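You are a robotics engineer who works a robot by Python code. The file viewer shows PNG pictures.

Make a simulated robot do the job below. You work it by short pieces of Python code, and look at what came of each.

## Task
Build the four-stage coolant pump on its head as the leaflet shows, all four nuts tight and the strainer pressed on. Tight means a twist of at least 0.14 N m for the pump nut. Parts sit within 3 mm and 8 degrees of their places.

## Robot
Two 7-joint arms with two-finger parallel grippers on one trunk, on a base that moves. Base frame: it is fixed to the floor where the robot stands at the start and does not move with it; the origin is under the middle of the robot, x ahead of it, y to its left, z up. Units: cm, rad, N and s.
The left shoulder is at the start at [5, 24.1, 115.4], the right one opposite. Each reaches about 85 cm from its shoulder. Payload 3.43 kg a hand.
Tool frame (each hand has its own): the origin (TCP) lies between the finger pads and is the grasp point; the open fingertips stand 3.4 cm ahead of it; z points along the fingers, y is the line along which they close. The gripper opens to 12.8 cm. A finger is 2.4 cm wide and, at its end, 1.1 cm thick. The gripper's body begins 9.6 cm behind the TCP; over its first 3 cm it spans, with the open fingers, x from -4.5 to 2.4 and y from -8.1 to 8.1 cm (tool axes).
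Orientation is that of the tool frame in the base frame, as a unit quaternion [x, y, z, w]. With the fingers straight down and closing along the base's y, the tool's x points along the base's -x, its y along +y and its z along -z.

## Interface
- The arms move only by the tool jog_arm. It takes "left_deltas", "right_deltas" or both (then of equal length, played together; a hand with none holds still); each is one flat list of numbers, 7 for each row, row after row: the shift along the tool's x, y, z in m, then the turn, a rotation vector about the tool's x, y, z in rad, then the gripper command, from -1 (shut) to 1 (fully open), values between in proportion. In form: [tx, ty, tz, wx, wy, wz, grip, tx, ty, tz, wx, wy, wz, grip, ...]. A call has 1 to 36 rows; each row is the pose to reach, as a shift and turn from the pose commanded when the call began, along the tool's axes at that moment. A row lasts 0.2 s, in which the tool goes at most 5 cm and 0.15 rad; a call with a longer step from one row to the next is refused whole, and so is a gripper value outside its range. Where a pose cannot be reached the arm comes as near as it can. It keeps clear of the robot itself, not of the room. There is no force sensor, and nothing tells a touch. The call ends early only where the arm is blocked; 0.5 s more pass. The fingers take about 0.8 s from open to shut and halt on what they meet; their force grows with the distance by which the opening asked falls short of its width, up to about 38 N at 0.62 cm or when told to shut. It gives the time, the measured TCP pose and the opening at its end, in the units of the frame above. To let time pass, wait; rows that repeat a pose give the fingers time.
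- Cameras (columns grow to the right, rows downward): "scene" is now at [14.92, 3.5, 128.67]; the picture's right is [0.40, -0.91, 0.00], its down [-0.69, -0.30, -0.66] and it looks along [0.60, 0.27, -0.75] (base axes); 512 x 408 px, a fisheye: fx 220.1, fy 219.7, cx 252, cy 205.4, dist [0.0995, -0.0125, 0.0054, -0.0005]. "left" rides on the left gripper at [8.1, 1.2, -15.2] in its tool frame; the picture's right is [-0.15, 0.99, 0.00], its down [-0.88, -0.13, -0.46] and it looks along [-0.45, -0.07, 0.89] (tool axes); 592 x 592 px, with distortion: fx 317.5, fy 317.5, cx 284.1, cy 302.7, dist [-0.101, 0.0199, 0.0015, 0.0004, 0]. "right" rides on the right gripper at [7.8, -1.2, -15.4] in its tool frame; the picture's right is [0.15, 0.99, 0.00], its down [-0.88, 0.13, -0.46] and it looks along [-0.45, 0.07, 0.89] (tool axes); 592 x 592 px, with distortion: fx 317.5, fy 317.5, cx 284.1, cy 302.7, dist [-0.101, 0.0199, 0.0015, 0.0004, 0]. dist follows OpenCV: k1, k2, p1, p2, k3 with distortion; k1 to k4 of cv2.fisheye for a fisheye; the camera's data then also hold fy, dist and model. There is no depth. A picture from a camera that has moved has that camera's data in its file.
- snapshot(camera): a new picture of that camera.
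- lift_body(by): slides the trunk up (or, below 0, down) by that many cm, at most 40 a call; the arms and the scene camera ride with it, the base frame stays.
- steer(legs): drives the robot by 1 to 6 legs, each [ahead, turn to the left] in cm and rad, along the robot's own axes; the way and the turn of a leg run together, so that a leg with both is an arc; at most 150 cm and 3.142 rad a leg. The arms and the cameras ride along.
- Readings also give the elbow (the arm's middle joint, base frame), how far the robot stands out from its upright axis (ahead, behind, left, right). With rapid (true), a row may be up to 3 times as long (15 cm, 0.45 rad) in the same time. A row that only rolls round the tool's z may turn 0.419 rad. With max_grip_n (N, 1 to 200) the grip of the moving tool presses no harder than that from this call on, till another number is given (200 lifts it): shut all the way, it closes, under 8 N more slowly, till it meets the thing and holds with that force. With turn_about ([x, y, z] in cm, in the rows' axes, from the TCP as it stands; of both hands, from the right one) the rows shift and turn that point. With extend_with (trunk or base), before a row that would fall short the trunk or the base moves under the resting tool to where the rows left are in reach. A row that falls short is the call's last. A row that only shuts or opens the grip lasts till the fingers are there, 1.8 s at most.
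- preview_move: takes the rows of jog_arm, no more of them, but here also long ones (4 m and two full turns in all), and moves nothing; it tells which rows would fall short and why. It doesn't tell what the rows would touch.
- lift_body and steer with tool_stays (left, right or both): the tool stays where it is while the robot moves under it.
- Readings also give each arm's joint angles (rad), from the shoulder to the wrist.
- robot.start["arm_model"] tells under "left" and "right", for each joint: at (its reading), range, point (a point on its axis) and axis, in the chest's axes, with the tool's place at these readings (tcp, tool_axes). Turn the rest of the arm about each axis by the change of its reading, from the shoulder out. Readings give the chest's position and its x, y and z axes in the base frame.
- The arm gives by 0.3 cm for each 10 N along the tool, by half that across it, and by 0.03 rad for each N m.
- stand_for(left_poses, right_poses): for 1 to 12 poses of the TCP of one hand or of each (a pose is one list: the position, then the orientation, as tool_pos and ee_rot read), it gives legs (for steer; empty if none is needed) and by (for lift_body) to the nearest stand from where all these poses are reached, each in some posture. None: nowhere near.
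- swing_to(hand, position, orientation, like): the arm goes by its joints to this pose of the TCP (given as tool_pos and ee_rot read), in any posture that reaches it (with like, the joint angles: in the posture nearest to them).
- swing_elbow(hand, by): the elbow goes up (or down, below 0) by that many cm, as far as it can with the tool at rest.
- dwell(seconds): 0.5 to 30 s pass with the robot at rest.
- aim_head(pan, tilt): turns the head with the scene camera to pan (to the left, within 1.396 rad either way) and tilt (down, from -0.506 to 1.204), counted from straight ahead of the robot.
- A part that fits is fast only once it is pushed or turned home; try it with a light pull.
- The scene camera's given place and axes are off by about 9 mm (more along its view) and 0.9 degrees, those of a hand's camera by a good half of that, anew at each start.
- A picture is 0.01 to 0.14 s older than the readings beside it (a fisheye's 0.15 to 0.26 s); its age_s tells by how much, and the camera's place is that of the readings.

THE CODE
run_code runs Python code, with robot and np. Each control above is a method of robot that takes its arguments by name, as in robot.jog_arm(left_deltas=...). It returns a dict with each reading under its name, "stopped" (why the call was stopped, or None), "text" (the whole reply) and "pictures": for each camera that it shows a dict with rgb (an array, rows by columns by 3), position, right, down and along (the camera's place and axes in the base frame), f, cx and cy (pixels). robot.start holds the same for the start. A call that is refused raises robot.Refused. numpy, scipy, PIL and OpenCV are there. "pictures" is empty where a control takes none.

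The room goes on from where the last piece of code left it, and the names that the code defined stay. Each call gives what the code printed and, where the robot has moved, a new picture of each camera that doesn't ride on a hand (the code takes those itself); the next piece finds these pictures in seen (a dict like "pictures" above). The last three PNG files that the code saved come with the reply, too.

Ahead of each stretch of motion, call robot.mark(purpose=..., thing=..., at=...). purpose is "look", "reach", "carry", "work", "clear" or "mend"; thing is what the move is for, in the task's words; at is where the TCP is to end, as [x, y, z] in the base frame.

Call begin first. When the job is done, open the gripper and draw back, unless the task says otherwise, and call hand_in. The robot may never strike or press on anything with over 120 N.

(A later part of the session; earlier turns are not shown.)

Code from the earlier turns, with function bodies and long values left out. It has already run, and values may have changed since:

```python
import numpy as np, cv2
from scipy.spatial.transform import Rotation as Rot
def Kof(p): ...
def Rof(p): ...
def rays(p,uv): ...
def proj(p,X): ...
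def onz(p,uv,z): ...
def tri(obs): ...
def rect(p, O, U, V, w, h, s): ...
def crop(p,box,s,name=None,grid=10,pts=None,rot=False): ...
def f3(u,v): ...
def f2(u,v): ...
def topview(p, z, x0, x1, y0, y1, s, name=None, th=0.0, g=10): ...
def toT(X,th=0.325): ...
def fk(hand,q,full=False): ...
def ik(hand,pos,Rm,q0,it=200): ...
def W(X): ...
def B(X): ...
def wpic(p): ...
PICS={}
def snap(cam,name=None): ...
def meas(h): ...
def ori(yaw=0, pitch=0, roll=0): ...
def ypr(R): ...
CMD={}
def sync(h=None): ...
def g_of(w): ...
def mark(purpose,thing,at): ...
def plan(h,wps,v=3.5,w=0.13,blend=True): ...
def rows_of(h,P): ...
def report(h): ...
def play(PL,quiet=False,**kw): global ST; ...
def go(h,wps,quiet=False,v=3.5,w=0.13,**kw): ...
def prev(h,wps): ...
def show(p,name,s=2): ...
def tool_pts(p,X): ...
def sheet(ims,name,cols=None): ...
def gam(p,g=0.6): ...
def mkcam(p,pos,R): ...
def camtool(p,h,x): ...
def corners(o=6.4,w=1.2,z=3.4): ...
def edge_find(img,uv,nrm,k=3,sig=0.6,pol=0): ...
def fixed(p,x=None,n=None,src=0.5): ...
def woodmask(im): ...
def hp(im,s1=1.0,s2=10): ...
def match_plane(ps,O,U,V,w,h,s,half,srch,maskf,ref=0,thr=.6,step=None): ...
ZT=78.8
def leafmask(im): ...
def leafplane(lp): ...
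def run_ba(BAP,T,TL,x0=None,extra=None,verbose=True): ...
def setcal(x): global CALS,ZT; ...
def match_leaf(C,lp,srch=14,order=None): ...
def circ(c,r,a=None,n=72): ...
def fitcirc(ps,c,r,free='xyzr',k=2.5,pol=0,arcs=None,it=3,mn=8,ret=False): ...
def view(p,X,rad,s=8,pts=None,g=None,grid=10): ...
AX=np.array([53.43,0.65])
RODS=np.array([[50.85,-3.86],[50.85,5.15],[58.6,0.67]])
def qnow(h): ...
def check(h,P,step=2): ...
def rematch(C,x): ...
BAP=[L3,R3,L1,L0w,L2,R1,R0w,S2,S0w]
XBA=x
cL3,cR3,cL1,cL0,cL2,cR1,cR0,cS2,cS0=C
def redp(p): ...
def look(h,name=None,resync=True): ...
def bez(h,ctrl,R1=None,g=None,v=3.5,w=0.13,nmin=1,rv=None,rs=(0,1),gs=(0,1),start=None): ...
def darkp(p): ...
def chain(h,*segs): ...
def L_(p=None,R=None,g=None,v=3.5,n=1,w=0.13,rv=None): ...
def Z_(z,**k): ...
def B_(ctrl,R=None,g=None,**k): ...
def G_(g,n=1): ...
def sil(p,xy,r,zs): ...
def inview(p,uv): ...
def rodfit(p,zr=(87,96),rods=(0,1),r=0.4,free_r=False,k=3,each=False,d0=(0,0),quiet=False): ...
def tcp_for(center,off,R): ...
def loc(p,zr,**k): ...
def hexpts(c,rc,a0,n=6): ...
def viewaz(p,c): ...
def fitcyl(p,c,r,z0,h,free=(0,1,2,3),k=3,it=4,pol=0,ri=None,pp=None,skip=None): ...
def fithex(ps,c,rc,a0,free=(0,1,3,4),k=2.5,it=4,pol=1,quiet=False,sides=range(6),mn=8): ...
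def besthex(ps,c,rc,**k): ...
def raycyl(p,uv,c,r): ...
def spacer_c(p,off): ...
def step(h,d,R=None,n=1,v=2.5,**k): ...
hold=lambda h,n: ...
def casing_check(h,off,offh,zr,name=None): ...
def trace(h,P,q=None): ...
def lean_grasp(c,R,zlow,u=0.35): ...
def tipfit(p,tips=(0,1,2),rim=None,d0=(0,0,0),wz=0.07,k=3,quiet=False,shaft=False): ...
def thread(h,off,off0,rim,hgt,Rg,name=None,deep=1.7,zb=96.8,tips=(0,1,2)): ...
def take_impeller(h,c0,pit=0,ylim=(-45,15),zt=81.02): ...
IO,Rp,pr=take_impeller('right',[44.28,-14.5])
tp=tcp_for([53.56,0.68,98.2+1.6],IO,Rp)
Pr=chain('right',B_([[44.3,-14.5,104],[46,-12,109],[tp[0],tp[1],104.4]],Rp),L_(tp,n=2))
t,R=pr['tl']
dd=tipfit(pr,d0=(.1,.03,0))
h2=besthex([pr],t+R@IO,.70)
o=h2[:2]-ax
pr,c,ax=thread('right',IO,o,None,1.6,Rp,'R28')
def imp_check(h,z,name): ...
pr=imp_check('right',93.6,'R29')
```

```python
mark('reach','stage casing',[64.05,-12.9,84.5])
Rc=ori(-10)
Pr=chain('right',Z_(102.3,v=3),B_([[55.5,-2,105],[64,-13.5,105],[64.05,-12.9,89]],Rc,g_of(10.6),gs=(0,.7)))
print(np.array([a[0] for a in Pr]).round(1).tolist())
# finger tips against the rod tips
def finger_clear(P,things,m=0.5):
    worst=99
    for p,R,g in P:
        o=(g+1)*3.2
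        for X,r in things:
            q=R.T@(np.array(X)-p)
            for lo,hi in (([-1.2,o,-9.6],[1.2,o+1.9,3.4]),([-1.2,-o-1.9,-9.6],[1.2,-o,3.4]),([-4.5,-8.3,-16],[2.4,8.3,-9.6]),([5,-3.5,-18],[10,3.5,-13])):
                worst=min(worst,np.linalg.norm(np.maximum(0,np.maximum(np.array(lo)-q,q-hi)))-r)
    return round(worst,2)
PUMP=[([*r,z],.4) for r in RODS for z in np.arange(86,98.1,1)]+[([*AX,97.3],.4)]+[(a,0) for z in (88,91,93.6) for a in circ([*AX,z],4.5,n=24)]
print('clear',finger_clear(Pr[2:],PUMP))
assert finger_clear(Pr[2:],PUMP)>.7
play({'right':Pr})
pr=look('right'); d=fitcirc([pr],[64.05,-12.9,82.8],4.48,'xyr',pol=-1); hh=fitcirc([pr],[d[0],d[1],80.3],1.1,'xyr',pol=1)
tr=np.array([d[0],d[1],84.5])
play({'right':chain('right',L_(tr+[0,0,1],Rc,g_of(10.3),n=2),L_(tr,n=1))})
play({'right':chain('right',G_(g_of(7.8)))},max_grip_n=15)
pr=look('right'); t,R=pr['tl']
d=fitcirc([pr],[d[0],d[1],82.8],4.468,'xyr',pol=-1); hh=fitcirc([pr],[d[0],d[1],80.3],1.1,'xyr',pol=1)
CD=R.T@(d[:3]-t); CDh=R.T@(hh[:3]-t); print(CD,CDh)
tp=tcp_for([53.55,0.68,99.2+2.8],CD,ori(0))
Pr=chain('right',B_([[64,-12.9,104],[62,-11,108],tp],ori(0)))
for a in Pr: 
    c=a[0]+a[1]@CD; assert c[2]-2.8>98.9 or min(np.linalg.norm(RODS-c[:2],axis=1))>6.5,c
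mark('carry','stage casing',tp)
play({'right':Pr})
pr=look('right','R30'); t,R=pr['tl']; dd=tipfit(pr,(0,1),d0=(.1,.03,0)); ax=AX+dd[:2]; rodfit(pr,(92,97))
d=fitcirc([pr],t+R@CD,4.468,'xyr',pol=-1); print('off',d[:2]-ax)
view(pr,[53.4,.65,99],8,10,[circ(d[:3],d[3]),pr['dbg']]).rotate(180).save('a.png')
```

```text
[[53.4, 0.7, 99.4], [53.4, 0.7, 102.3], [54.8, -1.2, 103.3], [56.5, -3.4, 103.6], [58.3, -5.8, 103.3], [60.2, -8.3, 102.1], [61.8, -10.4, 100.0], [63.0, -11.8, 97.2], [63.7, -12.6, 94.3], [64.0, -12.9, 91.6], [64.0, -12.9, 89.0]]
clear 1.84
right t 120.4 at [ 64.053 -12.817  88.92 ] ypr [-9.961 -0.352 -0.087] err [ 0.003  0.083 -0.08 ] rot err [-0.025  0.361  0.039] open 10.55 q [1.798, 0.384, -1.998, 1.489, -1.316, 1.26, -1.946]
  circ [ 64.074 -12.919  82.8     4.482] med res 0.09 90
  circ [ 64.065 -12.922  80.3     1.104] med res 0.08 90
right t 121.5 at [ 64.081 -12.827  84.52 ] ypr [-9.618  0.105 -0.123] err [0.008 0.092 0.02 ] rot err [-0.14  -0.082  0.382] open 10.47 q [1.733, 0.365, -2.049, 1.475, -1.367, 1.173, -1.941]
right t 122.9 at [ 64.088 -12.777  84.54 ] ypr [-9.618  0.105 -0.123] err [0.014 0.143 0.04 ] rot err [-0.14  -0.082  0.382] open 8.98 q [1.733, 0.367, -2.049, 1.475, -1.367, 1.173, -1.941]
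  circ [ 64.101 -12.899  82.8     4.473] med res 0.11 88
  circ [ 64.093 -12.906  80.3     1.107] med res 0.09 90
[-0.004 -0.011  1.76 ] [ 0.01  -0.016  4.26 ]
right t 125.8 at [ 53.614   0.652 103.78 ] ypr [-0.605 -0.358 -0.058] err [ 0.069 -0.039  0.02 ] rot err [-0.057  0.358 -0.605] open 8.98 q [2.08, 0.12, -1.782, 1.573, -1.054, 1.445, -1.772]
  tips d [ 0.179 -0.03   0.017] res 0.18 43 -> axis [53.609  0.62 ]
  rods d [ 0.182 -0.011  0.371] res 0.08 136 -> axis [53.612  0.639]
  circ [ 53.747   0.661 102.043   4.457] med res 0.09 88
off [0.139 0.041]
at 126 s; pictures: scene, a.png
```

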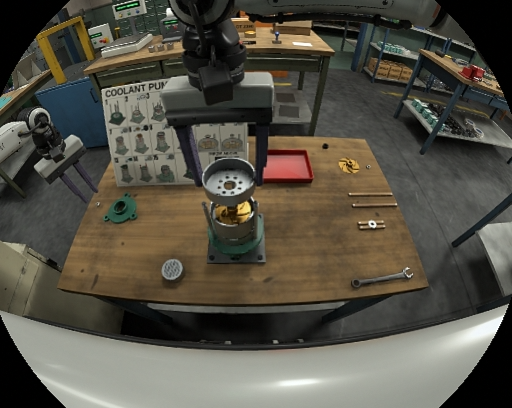

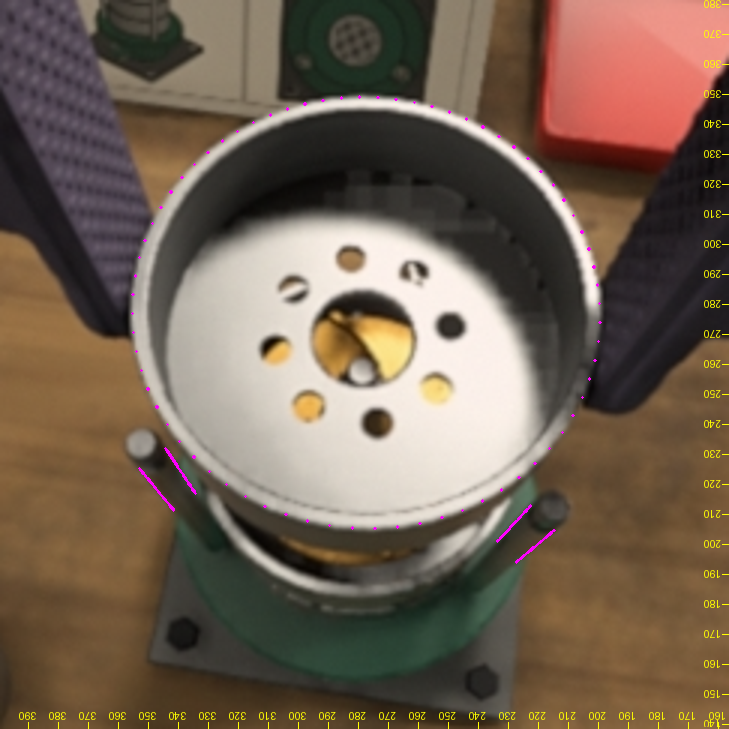

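```python
def casing_check(h,off,name=None):
    p=look(h,name); t,R=p['tl']; dd=tipfit(p,d0=(.1,.03,0)); ax=AX+dd[:2]
    d=fitcirc([p],t+R@off,4.468,'xyz',pol=-1); print('rim z',d[2]-dd[2],'off',d[:2]-ax,'in tool',R.T@(d[:3]-t)); return p,d,ax
t=CMD['right'][0]; tz=t[2]-(d[2]-(96.4+0.5))
mark('carry','stage casing',[t[0],t[1],tz-.5])
play({'right':chain('right',L_(t+[-0.12,-0.03,-0.6],ori(0)),Z_(tz,v=1.6))})
for k in range(3):
    pr,d,ax=casing_check('right',CD); o=d[:2]-ax
    if np.hypot(*o)<0.08: break
    step('right',[-o[0]*.75,-o[1]*.75,-0.06],quiet=True)
else: raise RuntimeError('not centred')
step('right',[-o[0]*.5,-o[1]*.5,96.38-d[2]-0.1],n=2)
pr,d,ax=casing_check('right',CD)
if np.hypot(*(d[:2]-ax))<0.11:
    mark('clear','stage casing',[53.5,0.7,102.5])
    play({'right':chain('right',G_(g_of(10.2)))})
    pr,d,ax=casing_check('right',CD,'R31')
view(pr,[53.4,.65,96],7,10,[circ(d[:3],d[3])]).rotate(180).save('a.png')
```

```text
right t 127.0 at [53.624  0.712 98.68 ] ypr [-0.021  0.151  0.207] err [-0.013  0.071  0.02 ] rot err [ 0.207 -0.151 -0.021] open 8.98 q [2.018, 0.117, -1.854, 1.641, -1.134, 1.335, -1.735]
  tips d [0.187 0.062 0.016] res 0.24 83 -> axis [53.617  0.712]
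  circ [53.678  0.669 96.888  4.468] med res 0.11 88
rim z 96.87209329844745 off [ 0.061 -0.043] in tool [-0.008 -0.012  1.773]
right t 127.7 at [53.551  0.716 98.08 ] ypr [-0.021  0.132  0.094] err [-0.079  0.017  0.027] rot err [-0.023  0.151 -0.032] open 8.98 q [2.009, 0.115, -1.859, 1.642, -1.143, 1.328, -1.73]
  tips d [ 0.137  0.088 -0.084] res 0.16 86 -> axis [53.567  0.738]
  circ [53.572  0.688 96.329  4.468] med res 0.11 87
rim z 96.41353894292031 off [ 0.005 -0.049] in tool [-0.013 -0.014  1.788]
right t 128.6 at [53.563  0.564 98.   ] ypr [ 0.544 -0.     0.   ] err [ 0.005 -0.139 -0.117] rot err [0.014 0.033 0.566] open 10.17 q [2.005, 0.115, -1.859, 1.642, -1.145, 1.326, -1.738]
  tips d [ 0.123  0.016 -0.038] res 0.17 88 -> axis [53.553  0.666]
  circ [53.571  0.626 96.357  4.468] med res 0.1 88
rim z 96.39520271599793 off [ 0.018 -0.04 ] in tool [-0.029 -0.015  1.671]
at 129 s; pictures: scene, a.png
```

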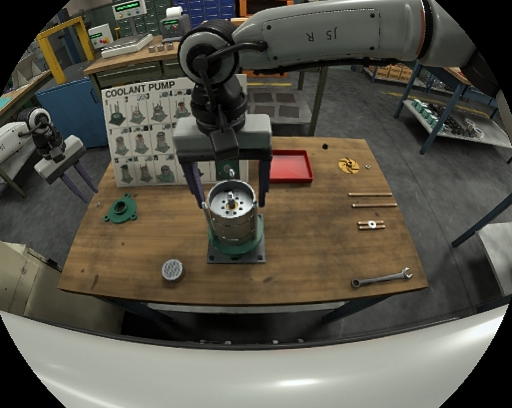

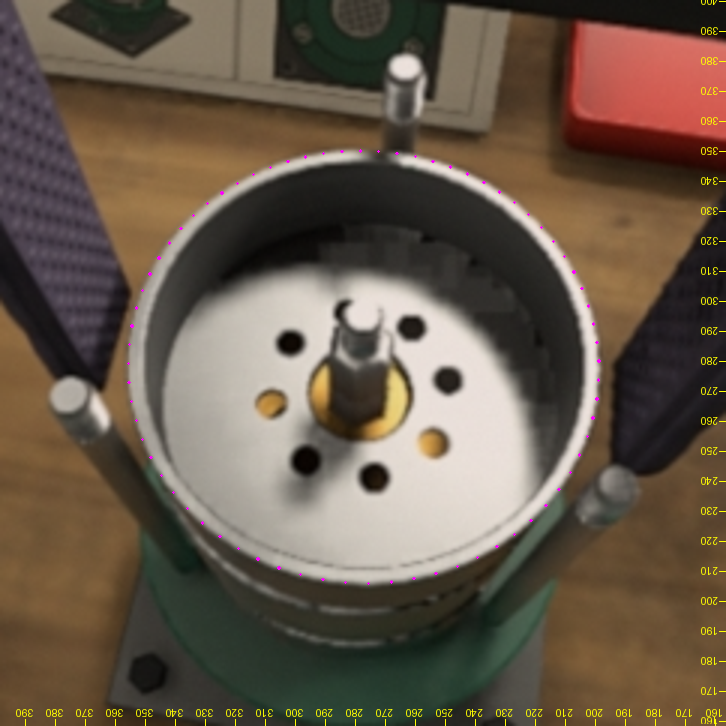

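```python
Rs3=ori(-15,28); g3=lean_grasp([88.25,-29.2],Rs3,80.2); hv=g3-4*Rs3[:,2]
mark('reach','spacer',g3)
Pr=chain('right',Z_(102.4,v=2.3),B_([[55,-1,105],[78,-25,101],hv],Rs3,g_of(3.3),rs=(.15,1),gs=(0,.6)))
check('right',Pr); print(finger_clear(Pr[1:],PUMP))
print(robot.preview_move(right_deltas=rows_of('right',Pr+[(g3,Rs3,Pr[-1][2])]))['text'])
play({'right':Pr})
pr=look('right','R32'); xs=fitcyl(pr,[88.25,-29.2],.95,80,1.13,(0,1,2),pol=1,k=3)
g3=lean_grasp(xs,Rs3,80.2)
play({'right':chain('right',L_(g3-1.2*Rs3[:,2],Rs3,g_of(3.2),n=2),L_(g3,n=2))})
pr=look('right',None,False); t,R=pr['tl']; xs=fitcyl(pr,xs,.95,80,1.13,(0,1,2),pol=1,k=2); print(R.T@([xs[0],xs[1],81.2]-t),(t+R@[1.2,0,3.4]))
view(pr,[xs[0],xs[1],81],3,8,[pr['dbg']],g=.6).rotate(180).save('a.png')
```

```text
right rows 18 worst 0.0 q [ 1.66   0.389 -2.091  0.93  -1.604  0.901 -2.224]
1.16
every row is in reach
right t 132.7 at [ 85.034 -28.312  87.28 ] ypr [-14.722  27.899  -0.213] err [-0.199  0.079 -0.017] rot err [-0.156  0.146  0.178] open 3.41 q [1.656, 0.396, -2.068, 0.939, -1.623, 0.918, -2.224]
  cyl [ 88.159 -29.135   0.936   1.13    0.     80.   ] res 0.17
right t 134.1 at [ 86.93  -28.824  83.85 ] ypr [-15.225  27.903  -0.088] err [-0.025 -0.012  0.085] rot err [-0.05   0.114 -0.266] open 3.28 q [1.543, 0.309, -2.035, 0.714, -1.585, 0.873, -2.339]
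  cyl [ 88.22  -29.197   0.951   1.13    0.     80.   ] res 0.15
[0.132 0.    2.923] [ 87.527 -29.008  80.278]
at 134 s; pictures: scene, a.png
```

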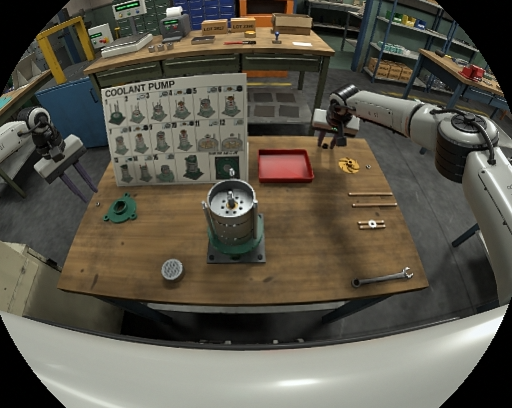

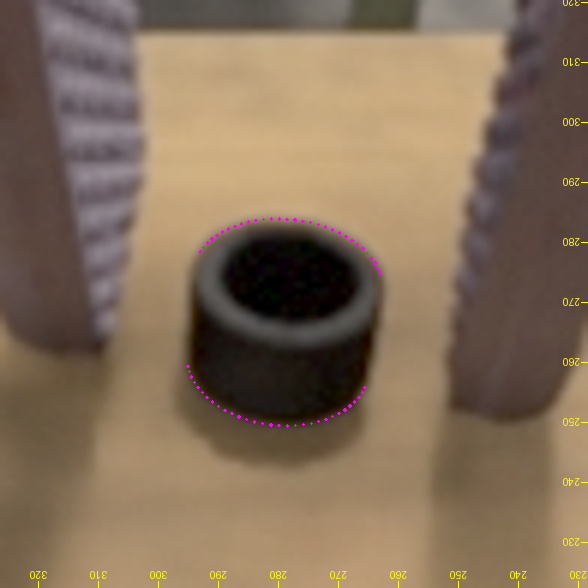

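```python
o1=R.T@([xs[0],xs[1],81.165]-t)
play({'right':chain('right',G_(g_of(1.0)))},max_grip_n=15)
pr=look('right'); t,R=pr['tl']
xs=fitcyl(pr,xs,.95,80,1.13,(0,1),pol=1,k=2); o2=R.T@([xs[0],xs[1],81.165]-t); print(o1,o2); SR=(o1+o2)/2; SR[1]=0
Rp=Rot.from_euler('z',-ypr(R)[0],degrees=True).as_matrix()@R
tp=tcp_for([53.57,0.68,98.15+1.2],SR,Rp); print(tp)
Pr=chain('right',B_([t+[-3,0.5,13],[58,-9,110],tp+[0,0,1.4]],Rp),L_(tp,n=2))
print(finger_clear(Pr[:-2],PUMP)); check('right',Pr)
pv=robot.preview_move(right_deltas=rows_of('right',Pr+[(tp-[0,0,4.5],Rp,Pr[-1][2])]))['text']; print(pv)
assert 'every row' in pv
mark('carry','spacer',tp)
play({'right':Pr})
RIM4=np.array([*(AX+[.015,-.04]),96.4])
pr=look('right','R33'); t,R=pr['tl']; dd=tipfit(pr,rim=RIM4,d0=(.1,.03,0)); ax=AX+dd[:2]; c=t+R@SR; print('off',c[:2]-ax,c[2]-dd[2])
print(fitcyl(pr,c,.95,c[2]-1.165,1.13,(0,1),pol=1,k=2)[:2]-ax)
view(pr,c-[0,0,1],6,12,[circ(c,.7,n=24),circ(c-[0,0,1.15],.95,n=24),circ([*ax,97.7],.3,n=24)],g=.6).rotate(180).save('a.png')
```

```text
right t 135.1 at [ 86.94  -28.828  83.87 ] ypr [-15.225  27.903  -0.088] err [-0.016 -0.015  0.105] rot err [-0.05   0.114 -0.266] open 1.93 q [1.543, 0.309, -2.035, 0.714, -1.585, 0.873, -2.339]
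  cyl [ 88.218 -29.191   0.95    1.13    0.     80.   ] res 0.11
[0.149 0.    2.954] [0.167 0.01  2.965]
[ 52.319   0.683 102.036]
2.28
right rows 20 worst 0.0 q [ 2.212  0.09  -1.823  2.011 -1.532  1.293 -1.245]
every row is in reach
right t 139.5 at [ 52.049   0.649 102.   ] ypr [ 0.193 28.196  0.072] err [-0.27  -0.034 -0.036] rot err [ 0.109 -0.167  0.251] open 1.93 q [2.241, 0.087, -1.841, 2.025, -1.52, 1.264, -1.237]
  tips d [ 0.177  0.074 -0.003] res 0.26 128 -> axis [53.607  0.724]
off [-0.153 -0.083] 99.35271726270253
  cyl [53.445  0.652  0.95   1.13   0.    98.185] res 0.35
[-0.163 -0.071]
at 139 s; pictures: scene, a.png
```

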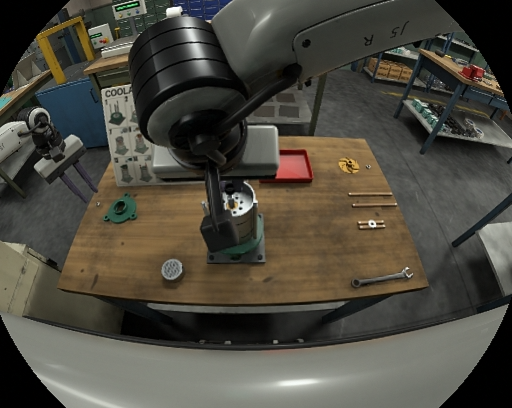

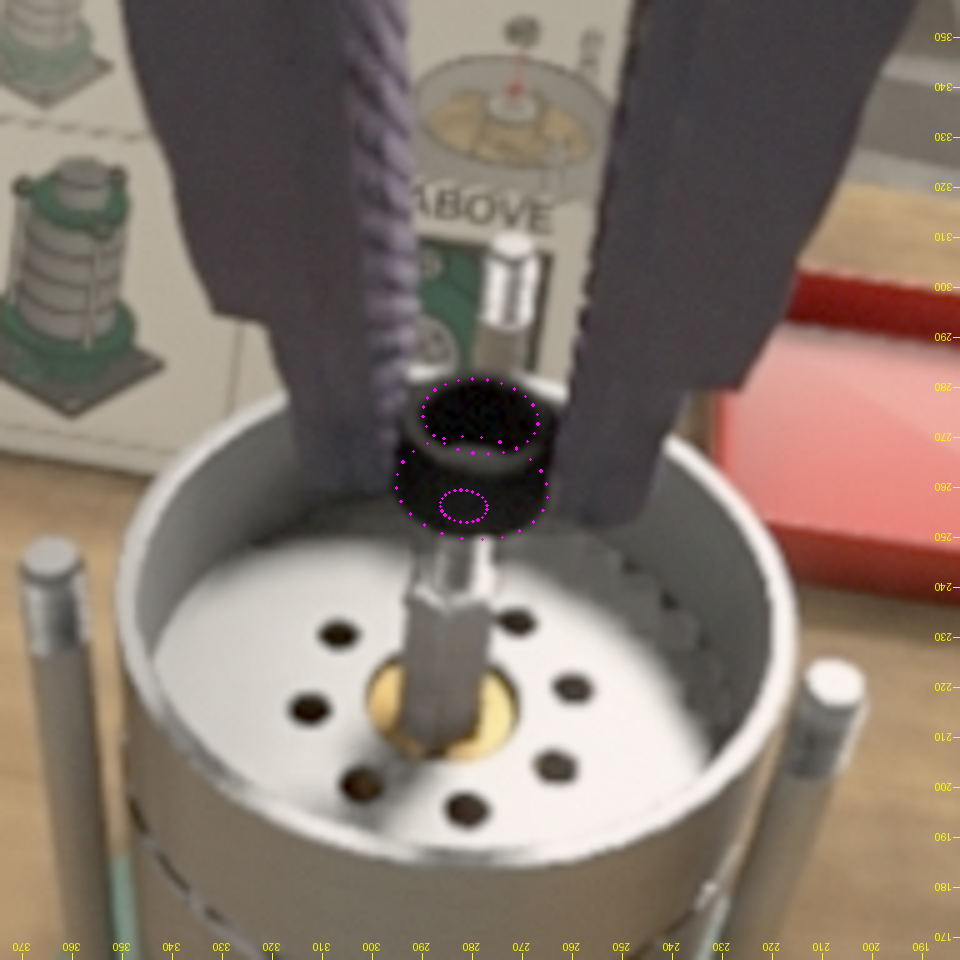

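```python
pr,c,ax=thread('right',SR,[-0.155,-0.078],RIM4,1.165,Rp,'R34',deep=1.3)
view(pr,c,3,10,[circ(c,.7,n=24),circ(c-[0,0,1.15],.95,n=24),circ([*ax,97.7],.3,n=24)],g=.6).rotate(180).save('a.png')
```

```text
tips d [0.166 0.028 0.056] res 0.15 128 -> axis [53.596  0.678]
above hex: off [-0.096 -0.058] z 96.85250081686195
  tips d [0.18  0.123 0.012] res 0.2 128 -> axis [53.61   0.773]
above hex: off [-0.   -0.06] z 96.81690762183547
right t 142.0 at [52.198  0.714 99.42 ] ypr [-0.175 28.054  0.067] err [-0.164 -0.044  0.038] rot err [ 0.016 -0.102  0.097] open 1.93 q [2.194, 0.061, -1.888, 2.032, -1.583, 1.234, -1.187]
  tips d [0.157 0.082 0.005] res 0.22 121 -> axis [53.587  0.732]
on hex: off [-0.015 -0.025] top z 96.64920459590508
at 142 s; pictures: scene, a.png
```

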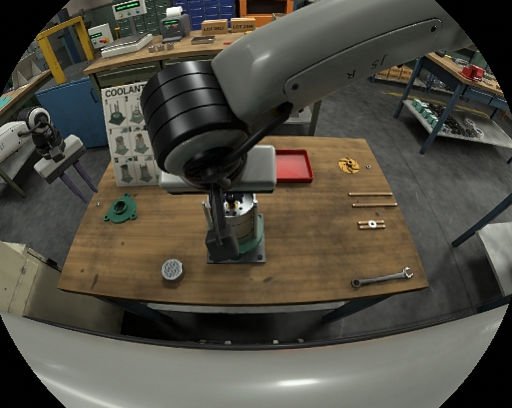

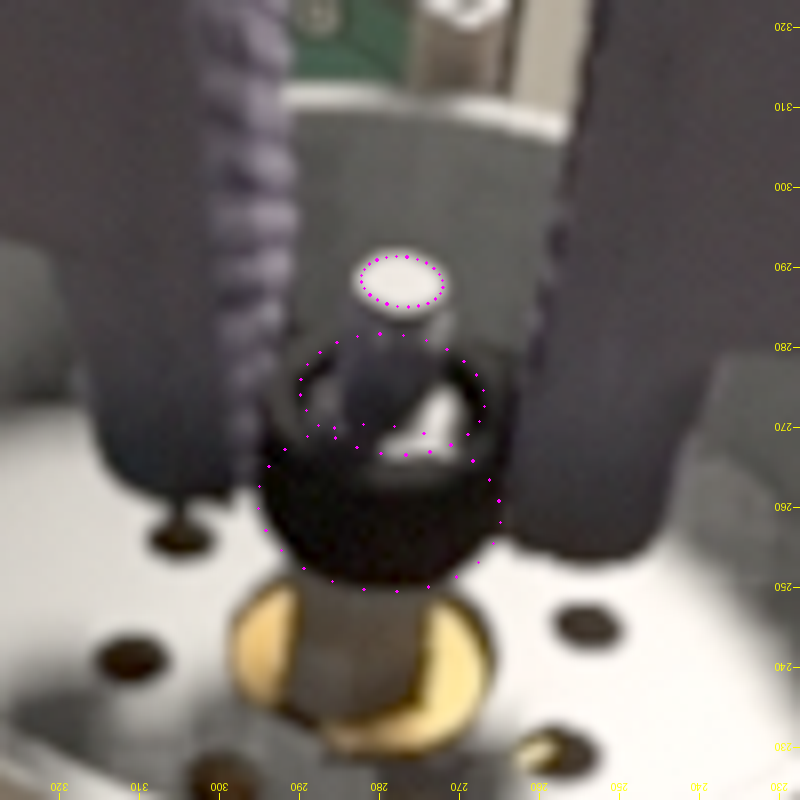

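```python
t=CMD['right'][0]; dz=94.93-c[2]+(pr['tl'][0][2]-t[2])
play({'right':chain('right',Z_(t[2]+dz,n=3))})
mark('clear','spacer',[52.3,0.7,102.6])
play({'right':chain('right',G_(g_of(2.9)))})
pr=look('right','R35',False); dd=tipfit(pr,(0,1),rim=RIM4,d0=(.15,.05,0),shaft=True); ax=AX+dd[:2]
view(pr,[*ax,94.3],3,10,[circ([*ax,94.78+dd[2]],.72,n=24),circ([*ax,94.78+dd[2]],.95,n=24),circ([*ax,93.9+dd[2]],1.1,n=24)],g=.6).rotate(180).save('a.png')
Ri=ori(-19.4,6); gi=lean_grasp([79.05,-35.5],Ri,81.0,.3); hv=gi-4*Ri[:,2]
Pr=chain('right',Z_(102.6,v=2.6),B_([[54,-1,105],[74,-31,102],hv],Ri,g_of(3.6),rs=(.1,1)))
check('right',Pr); print(finger_clear(Pr[2:],PUMP))
pv=robot.preview_move(right_deltas=rows_of('right',Pr+[(gi,Ri,Pr[-1][2])]))['text']; print(pv)
```

```text
right t 142.9 at [52.346  0.684 97.56 ] ypr [-0.144 28.036 -0.057] err [-0.016 -0.074 -0.061] rot err [-0.094 -0.084  0.07 ] open 1.93 q [2.166, 0.042, -1.918, 2.039, -1.628, 1.216, -1.148]
right t 143.9 at [52.337  0.688 97.56 ] ypr [-0.055 27.94   0.057] err [-0.025 -0.07  -0.061] rot err [0.007 0.012 0.211] open 2.91 q [2.166, 0.042, -1.918, 2.04, -1.628, 1.216, -1.148]
  tips d [ 0.207  0.068 -0.07 ] res 0.23 120 -> axis [53.637  0.718]
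right rows 19 worst 0.0 q [ 1.675  0.472 -2.039  0.746 -1.249  1.272 -2.576]
2.13
every row is in reach
at 144 s; pictures: scene, a.png
```

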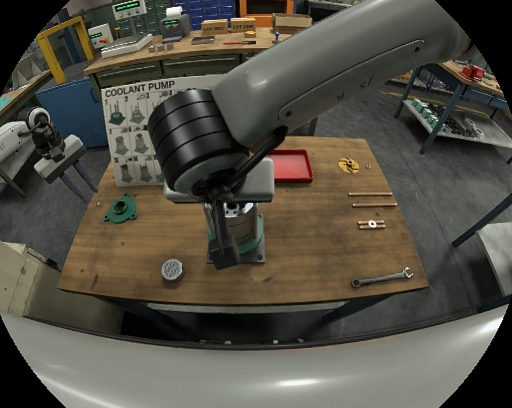

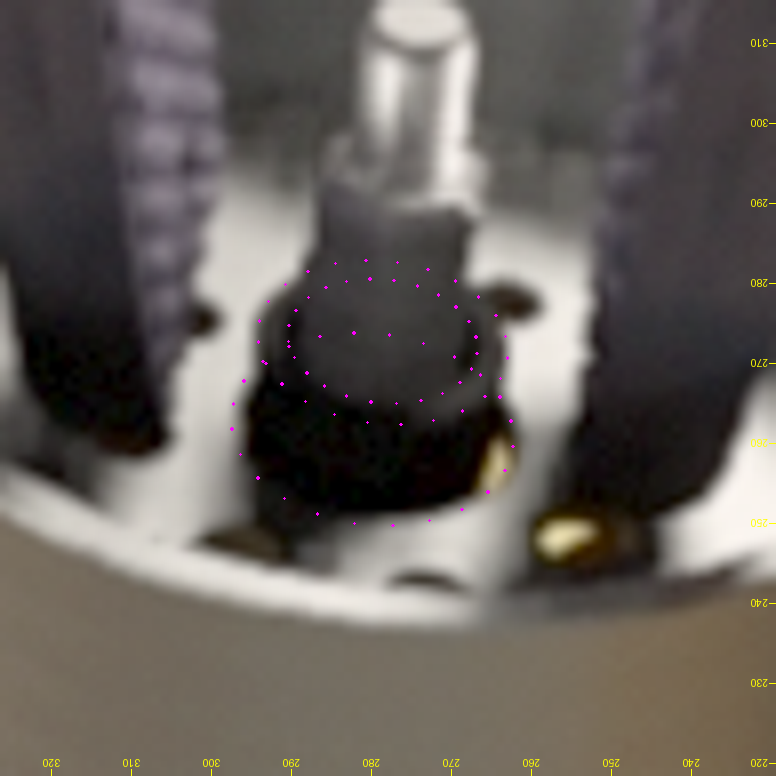

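```python
mark('reach','impeller',gi)
play({'right':Pr})
IO,Rp,pr=take_impeller('right',[79.05,-35.5],pit=6,zt=80.97); print(ypr(Rp))
t=CMD['right'][0]
tp=tcp_for([53.58,0.68,98.2+1.6],IO,Rp)
Pr=chain('right',B_([t+[-1,0,15],[58,-10,110],[tp[0],tp[1],104.3]],Rp),L_(tp,n=2))
for a in Pr[:-2]: 
    c=a[0]+a[1]@IO; assert c[2]-1.6>99.0 or min(np.linalg.norm(RODS-c[:2],axis=1))>5,c
mark('carry','impeller',tp)
play({'right':Pr})
pr=look('right','R36'); t,R=pr['tl']; dd=tipfit(pr,d0=(.12,.03,0)); ax=AX+dd[:2]
h2=besthex([pr],t+R@IO,.70); o=h2[:2]-ax; print('off',o,R.T@(h2[:3]-t))
view(pr,h2[:3]-[0,0,1],6,10,[hexpts(h2[:3],h2[3],h2[4]),pr['dbg']]).rotate(180).save('a.png')
```

```text
right t 148.3 at [ 78.552 -35.415  88.4  ] ypr [-19.247   6.074  -0.097] err [-0.051 -0.073 -0.085] rot err [-0.115 -0.038  0.143] open 3.59 q [1.66, 0.482, -1.993, 0.754, -1.293, 1.283, -2.571]
  hex [ 79.06  -35.431  81.6     0.692 -20.702] res 0.06
right t 149.7 at [ 78.938 -35.4    84.51 ] ypr [-20.621   5.733  -0.144] err [-0.069  0.012  0.033] rot err [-0.039  0.301  0.066] open 3.44 q [1.569, 0.429, -1.984, 0.641, -1.29, 1.243, -2.597]
  hex [ 79.08  -35.403  81.6     0.7   -19.912] res 0.06
[0.251 0.008 2.89 ] tip z 81.11740304199112
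right t 151.1 at [ 78.932 -35.387  84.5  ] ypr [-20.621   5.733  -0.144] err [-0.076  0.025  0.023] rot err [-0.039  0.301  0.066] open 2.13 q [1.569, 0.429, -1.984, 0.639, -1.288, 1.243, -2.597]
  hex [ 79.068 -35.403  81.6     0.695 -18.919] res 0.08
[ 0.254 -0.009  2.879]
[-1.51   5.709 -0.119]
right t 155.6 at [ 53.473   0.795 102.61 ] ypr [-1.745  5.881 -0.192] err [-0.074  0.099 -0.08 ] rot err [-0.077 -0.17  -0.242] open 2.13 q [2.129, 0.117, -1.827, 1.679, -1.131, 1.351, -1.658]
  tips d [ 0.112  0.008 -0.051] res 0.13 90 -> axis [53.542  0.658]
  hex [53.572  0.747 99.697  0.703  0.211] res 0.09
off [0.03  0.089] [ 0.252 -0.007  2.879]
at 156 s; pictures: scene, a.png
```

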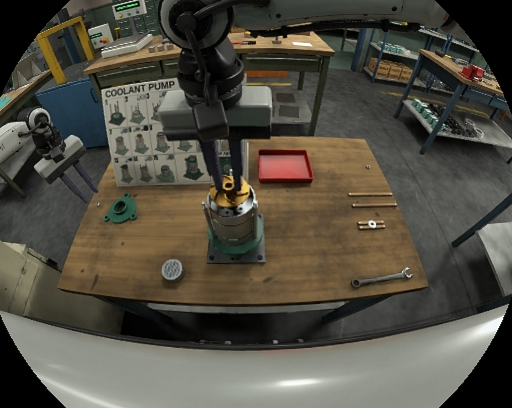

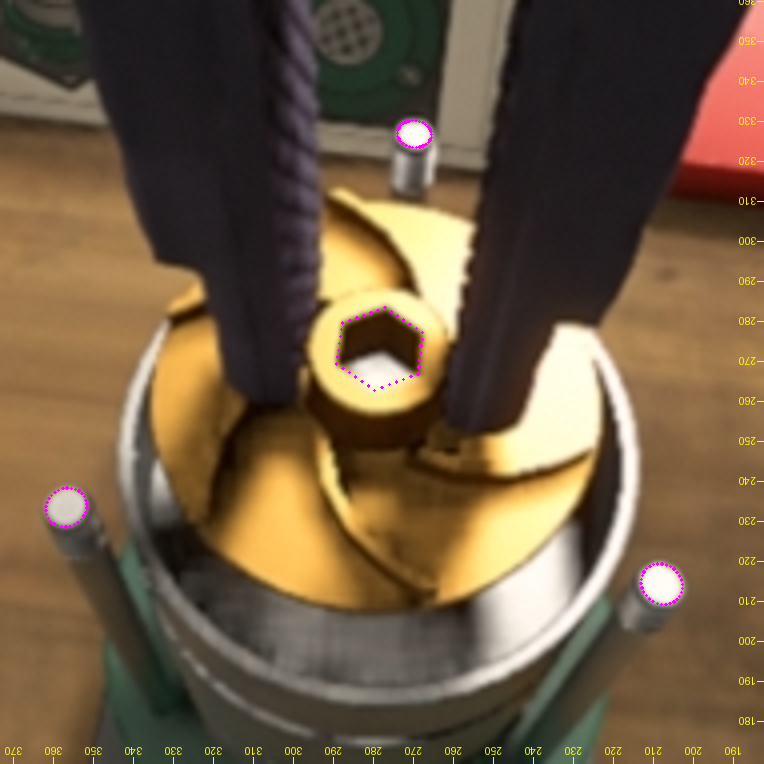

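```python
pr,c,ax=thread('right',IO,o,RIM4,1.6,Rp,'R37',deep=1.3)
view(pr,c,4,10,[hexpts(c,.72,0),circ([*ax,97.7],.3,n=24)]).rotate(180).save('a.png')
```

```text
tips d [ 0.082  0.036 -0.011] res 0.11 126 -> axis [53.512  0.686]
above hex: off [0.019 0.016] z 96.85194358303094
right t 157.5 at [53.563  0.627 99.94 ] ypr [-1.154  5.864 -0.336] err [ 0.09  -0.085 -0.091] rot err [-0.115  0.055  0.14 ] open 2.13 q [2.101, 0.11, -1.869, 1.707, -1.164, 1.297, -1.646]
  tips d [ 0.157 -0.014 -0.016] res 0.14 125 -> axis [53.587  0.636]
on hex: off [ 0.023 -0.029] top z 97.1566346763541
at 158 s; pictures: scene, a.png
```

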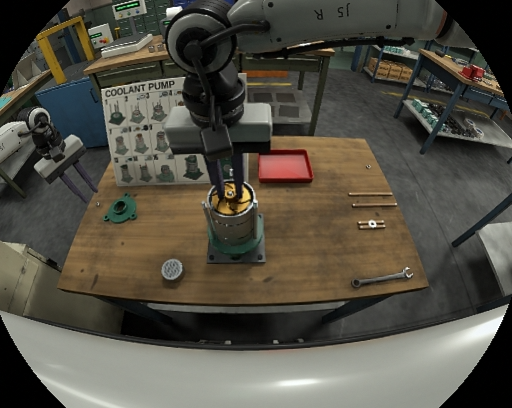

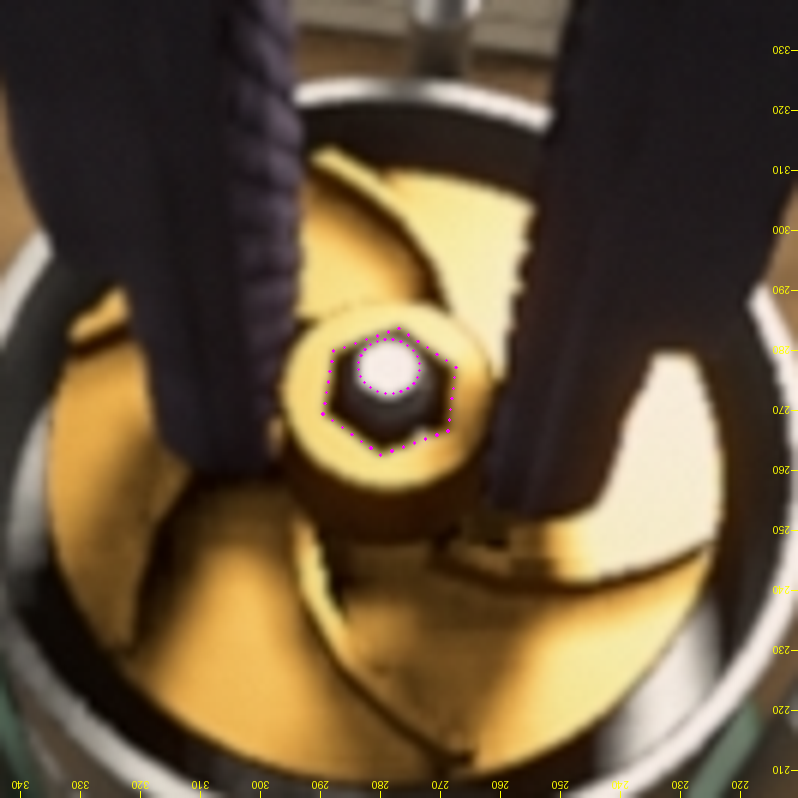

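```python
t=CMD['right'][0]; dz=96.36-c[2]+(pr['tl'][0][2]-t[2])
play({'right':chain('right',Z_(t[2]+dz,n=2))})
mark('clear','impeller',[53.5,0.7,102.4])
play({'right':chain('right',G_(g_of(3.2)))})
pr=imp_check('right',96.4,'R38')
cR3=fixed(PICS['R3']); cR4=fixed(PICS['R4'])
X,e=tri([(cR3,(166.5,166.3)),(cR4,(591-947/2,591-843/2)),(cR1,(591-833/2,591-752/2))]); print('washer',X,e)
wo=fitcirc([cR3,cR4],X,1.2,'xyzr',k=3); wi=fitcirc([cR3,cR4],wo[:3],.44,'xyr',k=2)
nails=[tri([(cR3,(591-a/2,591-b/2)),(cR4,(591-c_/2,591-d_/2))])[0] for a,b,c_,d_ in ((831,755,916,715),(866,760,962,720),(826,949,922,981),(864,955,975,988))]; print(np.array(nails))
sheet([view(q,wo[:3],3,8,[circ(wo[:3],wo[3],n=36),circ(wi[:3],wi[3],n=24)]) for q in (cR3,cR4)],'b.png')
```

```text
right t 158.2 at [53.409  0.733 99.3  ] ypr [-1.268  5.865 -0.33 ] err [-0.065  0.02   0.05 ] rot err [-0.109  0.054  0.027] open 2.13 q [2.091, 0.108, -1.878, 1.714, -1.178, 1.283, -1.637]
right t 159.0 at [53.434  0.65  99.28 ] ypr [-1.268  5.865 -0.33 ] err [-0.04  -0.062  0.03 ] rot err [-0.109  0.054  0.027] open 3.24 q [2.089, 0.108, -1.88, 1.716, -1.18, 1.281, -1.635]
  tips d [0.082 0.006 0.009] res 0.13 90 -> axis [53.512  0.656]
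  circ [53.512  0.656 96.429  1.04 ] med res 0.17 49
  circ [53.512  0.656 95.11   3.562] med res 0.13 27
  circ [53.54   0.613 96.421  4.468] med res 0.12 58
casing off [ 0.028 -0.043] dz 0.008634621779755484
washer [ 55.944 -35.405  80.727] [0.03, 0.02, 0.04]
  circ [ 56.069 -35.413  80.913   1.184] med res 0.19 178
  circ [ 56.053 -35.394  80.913   0.423] med res 0.21 180
[[ 56.849 -38.791  81.049]
 [ 55.471 -38.803  81.073]
 [ 56.689 -31.873  80.687]
 [ 55.346 -31.853  80.788]]
at 159 s; pictures: scene, a.png, b.png
```

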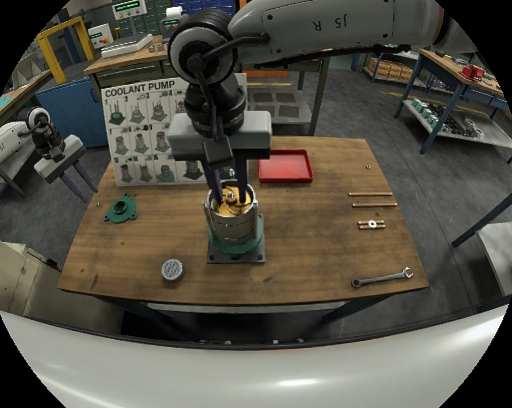

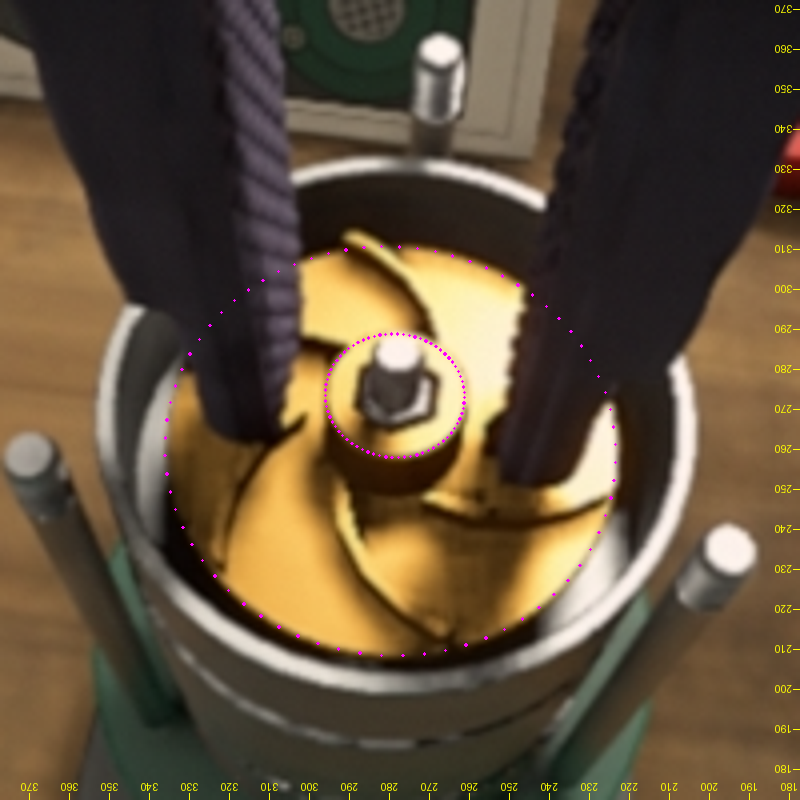

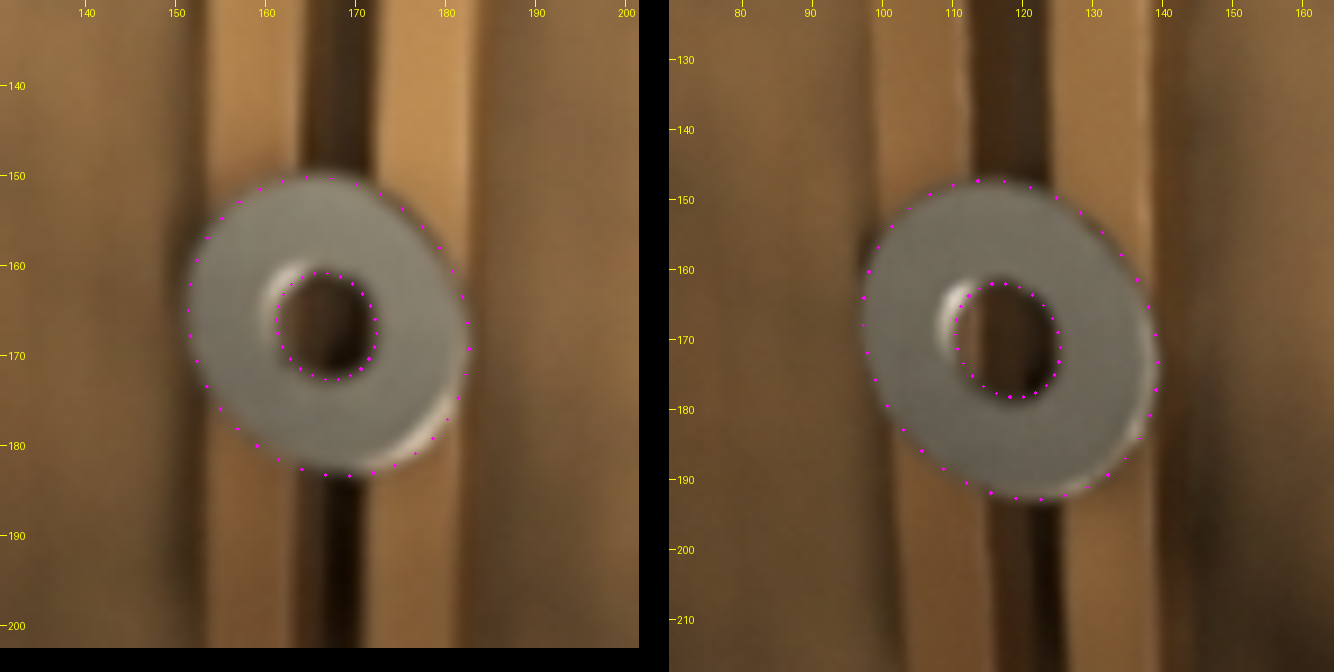

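```python
mark('reach','washer',[56.07,-35.42,83.95])
Pr=chain('right',Z_(102.4,v=3.2),B_([[53.5,-2,105],[56,-33,103],[56.07,-35.42,87.5]],ori(-90),g_of(3.6),rs=(0,1)))
check('right',Pr); print(finger_clear(Pr[1:],PUMP))
play({'right':Pr})
pr=look('right','R39')
wo=fitcirc([pr],[56.07,-35.42,80.9],1.2,'xyr',k=3); wo2=fitcirc([pr,cR3,cR4],wo[:3],1.2,'xyzr',k=2)
pl=look('left','L21'); q=fixed(PICS['L13'])
nx,_=fithex([pl,q],[64.44,44.46,80.65],.73,0,free=(0,1,2,3,4),pol=-1)
nb=fitcirc([pl],nx[:3],.4,'xyr',pol=1,k=2)
sheet([view(pr,wo[:3],3,7,[circ(wo[:3],wo[3],n=36)]),view(pl,nx[:3],1.6,7,[hexpts(nx[:3],nx[3],nx[4]),circ(nb[:3],nb[3],n=24)]),view(q,nx[:3],1.6,7,[hexpts(nx[:3],nx[3],nx[4]),hexpts([nx[0],nx[1],80],.75,nx[4])]),view(fixed(PICS['R23']),[77.9,-42.4,80.6],1.6,7),view(pl,[88.4,43.07,80.6],1.6,7),view(fixed(PICS['L15']),[64.3,-.8,80.6],1.6,7)],'a.png',3)
```

```text
right rows 16 worst 0.0 q [ 2.11   1.034 -2.396  1.902 -1.417  1.161 -0.847]
1.87
right t 162.7 at [ 56.007 -35.536  87.55 ] ypr [-90.103   0.067  -0.093] err [-0.063 -0.116  0.05 ] rot err [-0.067  0.093 -0.103] open 3.51 q [1.958, 1.094, -2.199, 1.901, -1.489, 1.253, -0.829]
  circ [ 56.04  -35.384  80.9     1.168] med res 0.22 90
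  circ [ 56.037 -35.419  80.835   1.183] med res 0.26 268
  hex [64.518 44.705 80.363  0.738  0.477] res 0.15
  circ [64.504 44.717 80.363  0.453] med res 0.12 90
at 163 s; pictures: scene, a.png
```

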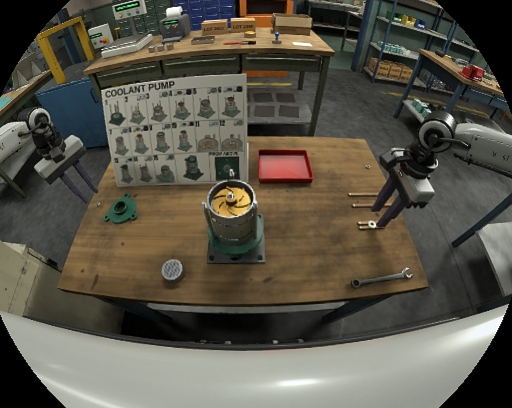

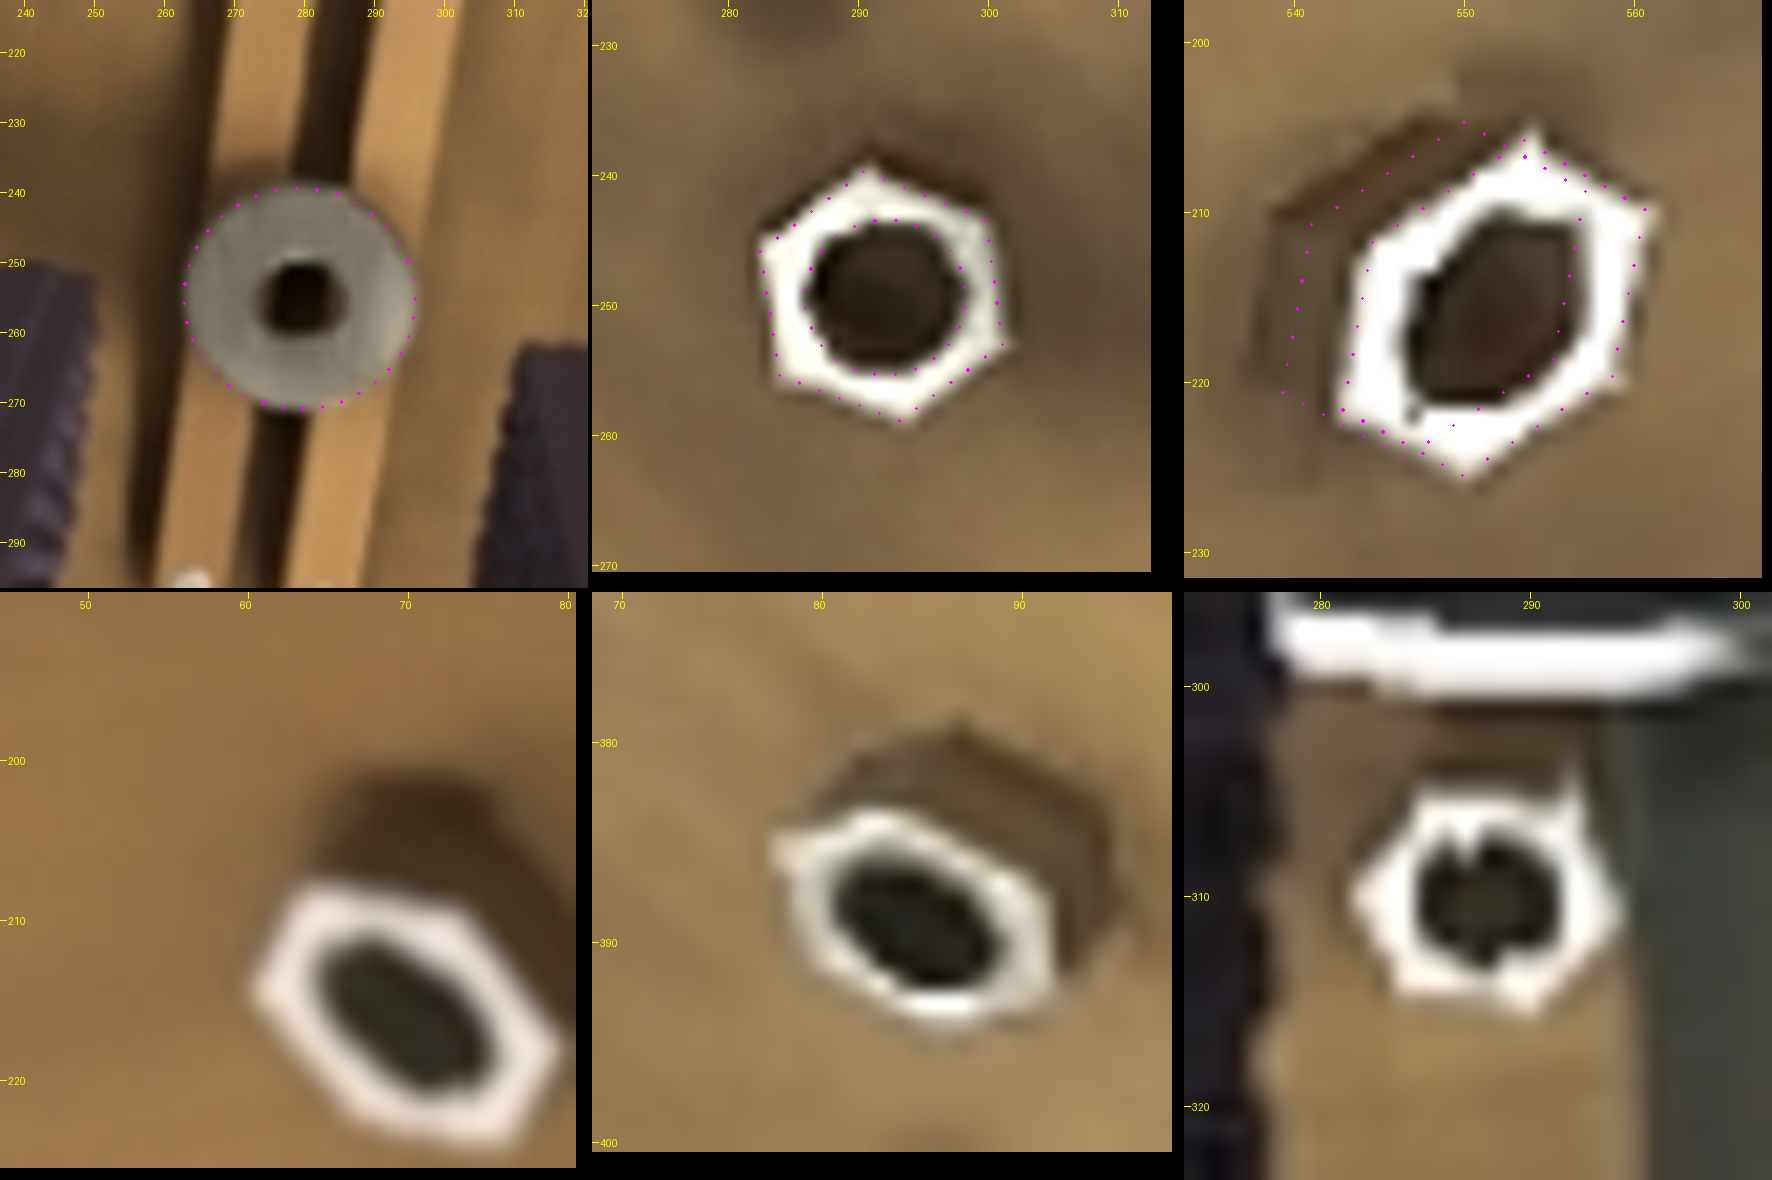

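```python
new=['L13','L20','L8','R11','R23','R39','R32']
BAP2=BAP+[PICS[n] for n in new]
x=np.r_[XBA,np.zeros(6*len(new))]
C=[fixed(p,None,x[26+6*k:32+6*k]) for k,p in enumerate(BAP2)]
order=[9,10,11,12,13,14,15,0,1,2,3,4,5,6,7,8]
T2=match_plane([C[k] for k in order],[98,51,ZT],[0,-1,0],[-1,0,0],100,62,8,16,6,woodmask,thr=.7,step=14)
T2=[(X,{order[k]:v for k,v in d.items()}) for X,d in T2]
TL2=match_leaf(C,x[19:22],6,[4,9,10,2,3,5,6,7,8])
print(len(T2),np.bincount([k for t in T2 for k in t[1]]),len(TL2),np.bincount([k for t in TL2 for k in t[1]]))
x2,C2=run_ba(BAP2,T2,TL2,x)
```

```text
363 [ 44  69 158 138   0 267 160 264 219  62   9  21  52  44  38  37] 192 [  0   0  53   5 185  50  68 136 122   8  15]
left [-1.278 -0.68   0.457] [ 0.331 -0.053 -0.281] sd [0.033 0.016 0.075] [0.059 0.046 0.036]
right [-0.445  0.531  0.566] [-0.102 -0.081 -0.792] sd [0.034 0.016 0.076] [0.056 0.045 0.038]
scene [ 0.999 -0.069 -0.512] [0.098 0.21  0.961] sd [0.075 0.079 0.092] [0.062 0.061 0.057]
ZT 79.98403916903794 0.0822976884496032 leaf [-2.141 -0.034 -0.005] finger [ 1.177  0.082  0.001 -0.004] [0.006 0.026 0.002 0.048]
[0.3, 0.13, 0.13, 0.16]
[[ 0.023 -0.039  0.03  -0.029 -0.013 -0.04 ]
 [ 0.03  -0.024 -0.02  -0.006  0.052  0.017]
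 [-0.016  0.036  0.025  0.016 -0.043  0.042]
 [ 0.094  0.059 -0.089  0.     0.019  0.011]
 [ 0.079 -0.028 -0.039 -0.033  0.035  0.001]
 [ 0.03   0.023 -0.045  0.007 -0.001 -0.001]
 [-0.025  0.034  0.059 -0.098  0.02   0.04 ]
 [ 0.034  0.006 -0.014 -0.006  0.01  -0.007]
 [-0.036 -0.016  0.014  0.009 -0.01   0.002]
 [ 0.004  0.016 -0.037 -0.032  0.002  0.042]
 [-0.068  0.025 -0.008  0.014  0.014 -0.04 ]
 [-0.006  0.026  0.062  0.018 -0.006  0.003]
 [-0.026 -0.062  0.063 -0.016 -0.014 -0.038]
 [-0.039 -0.006 -0.069  0.047  0.041 -0.052]
 [-0.015 -0.017  0.025  0.014  0.016  0.11 ]
 [-0.065 -0.034  0.045 -0.032 -0.016  0.008]]
at 163 s; pictures: none, as the robot has not moved
```

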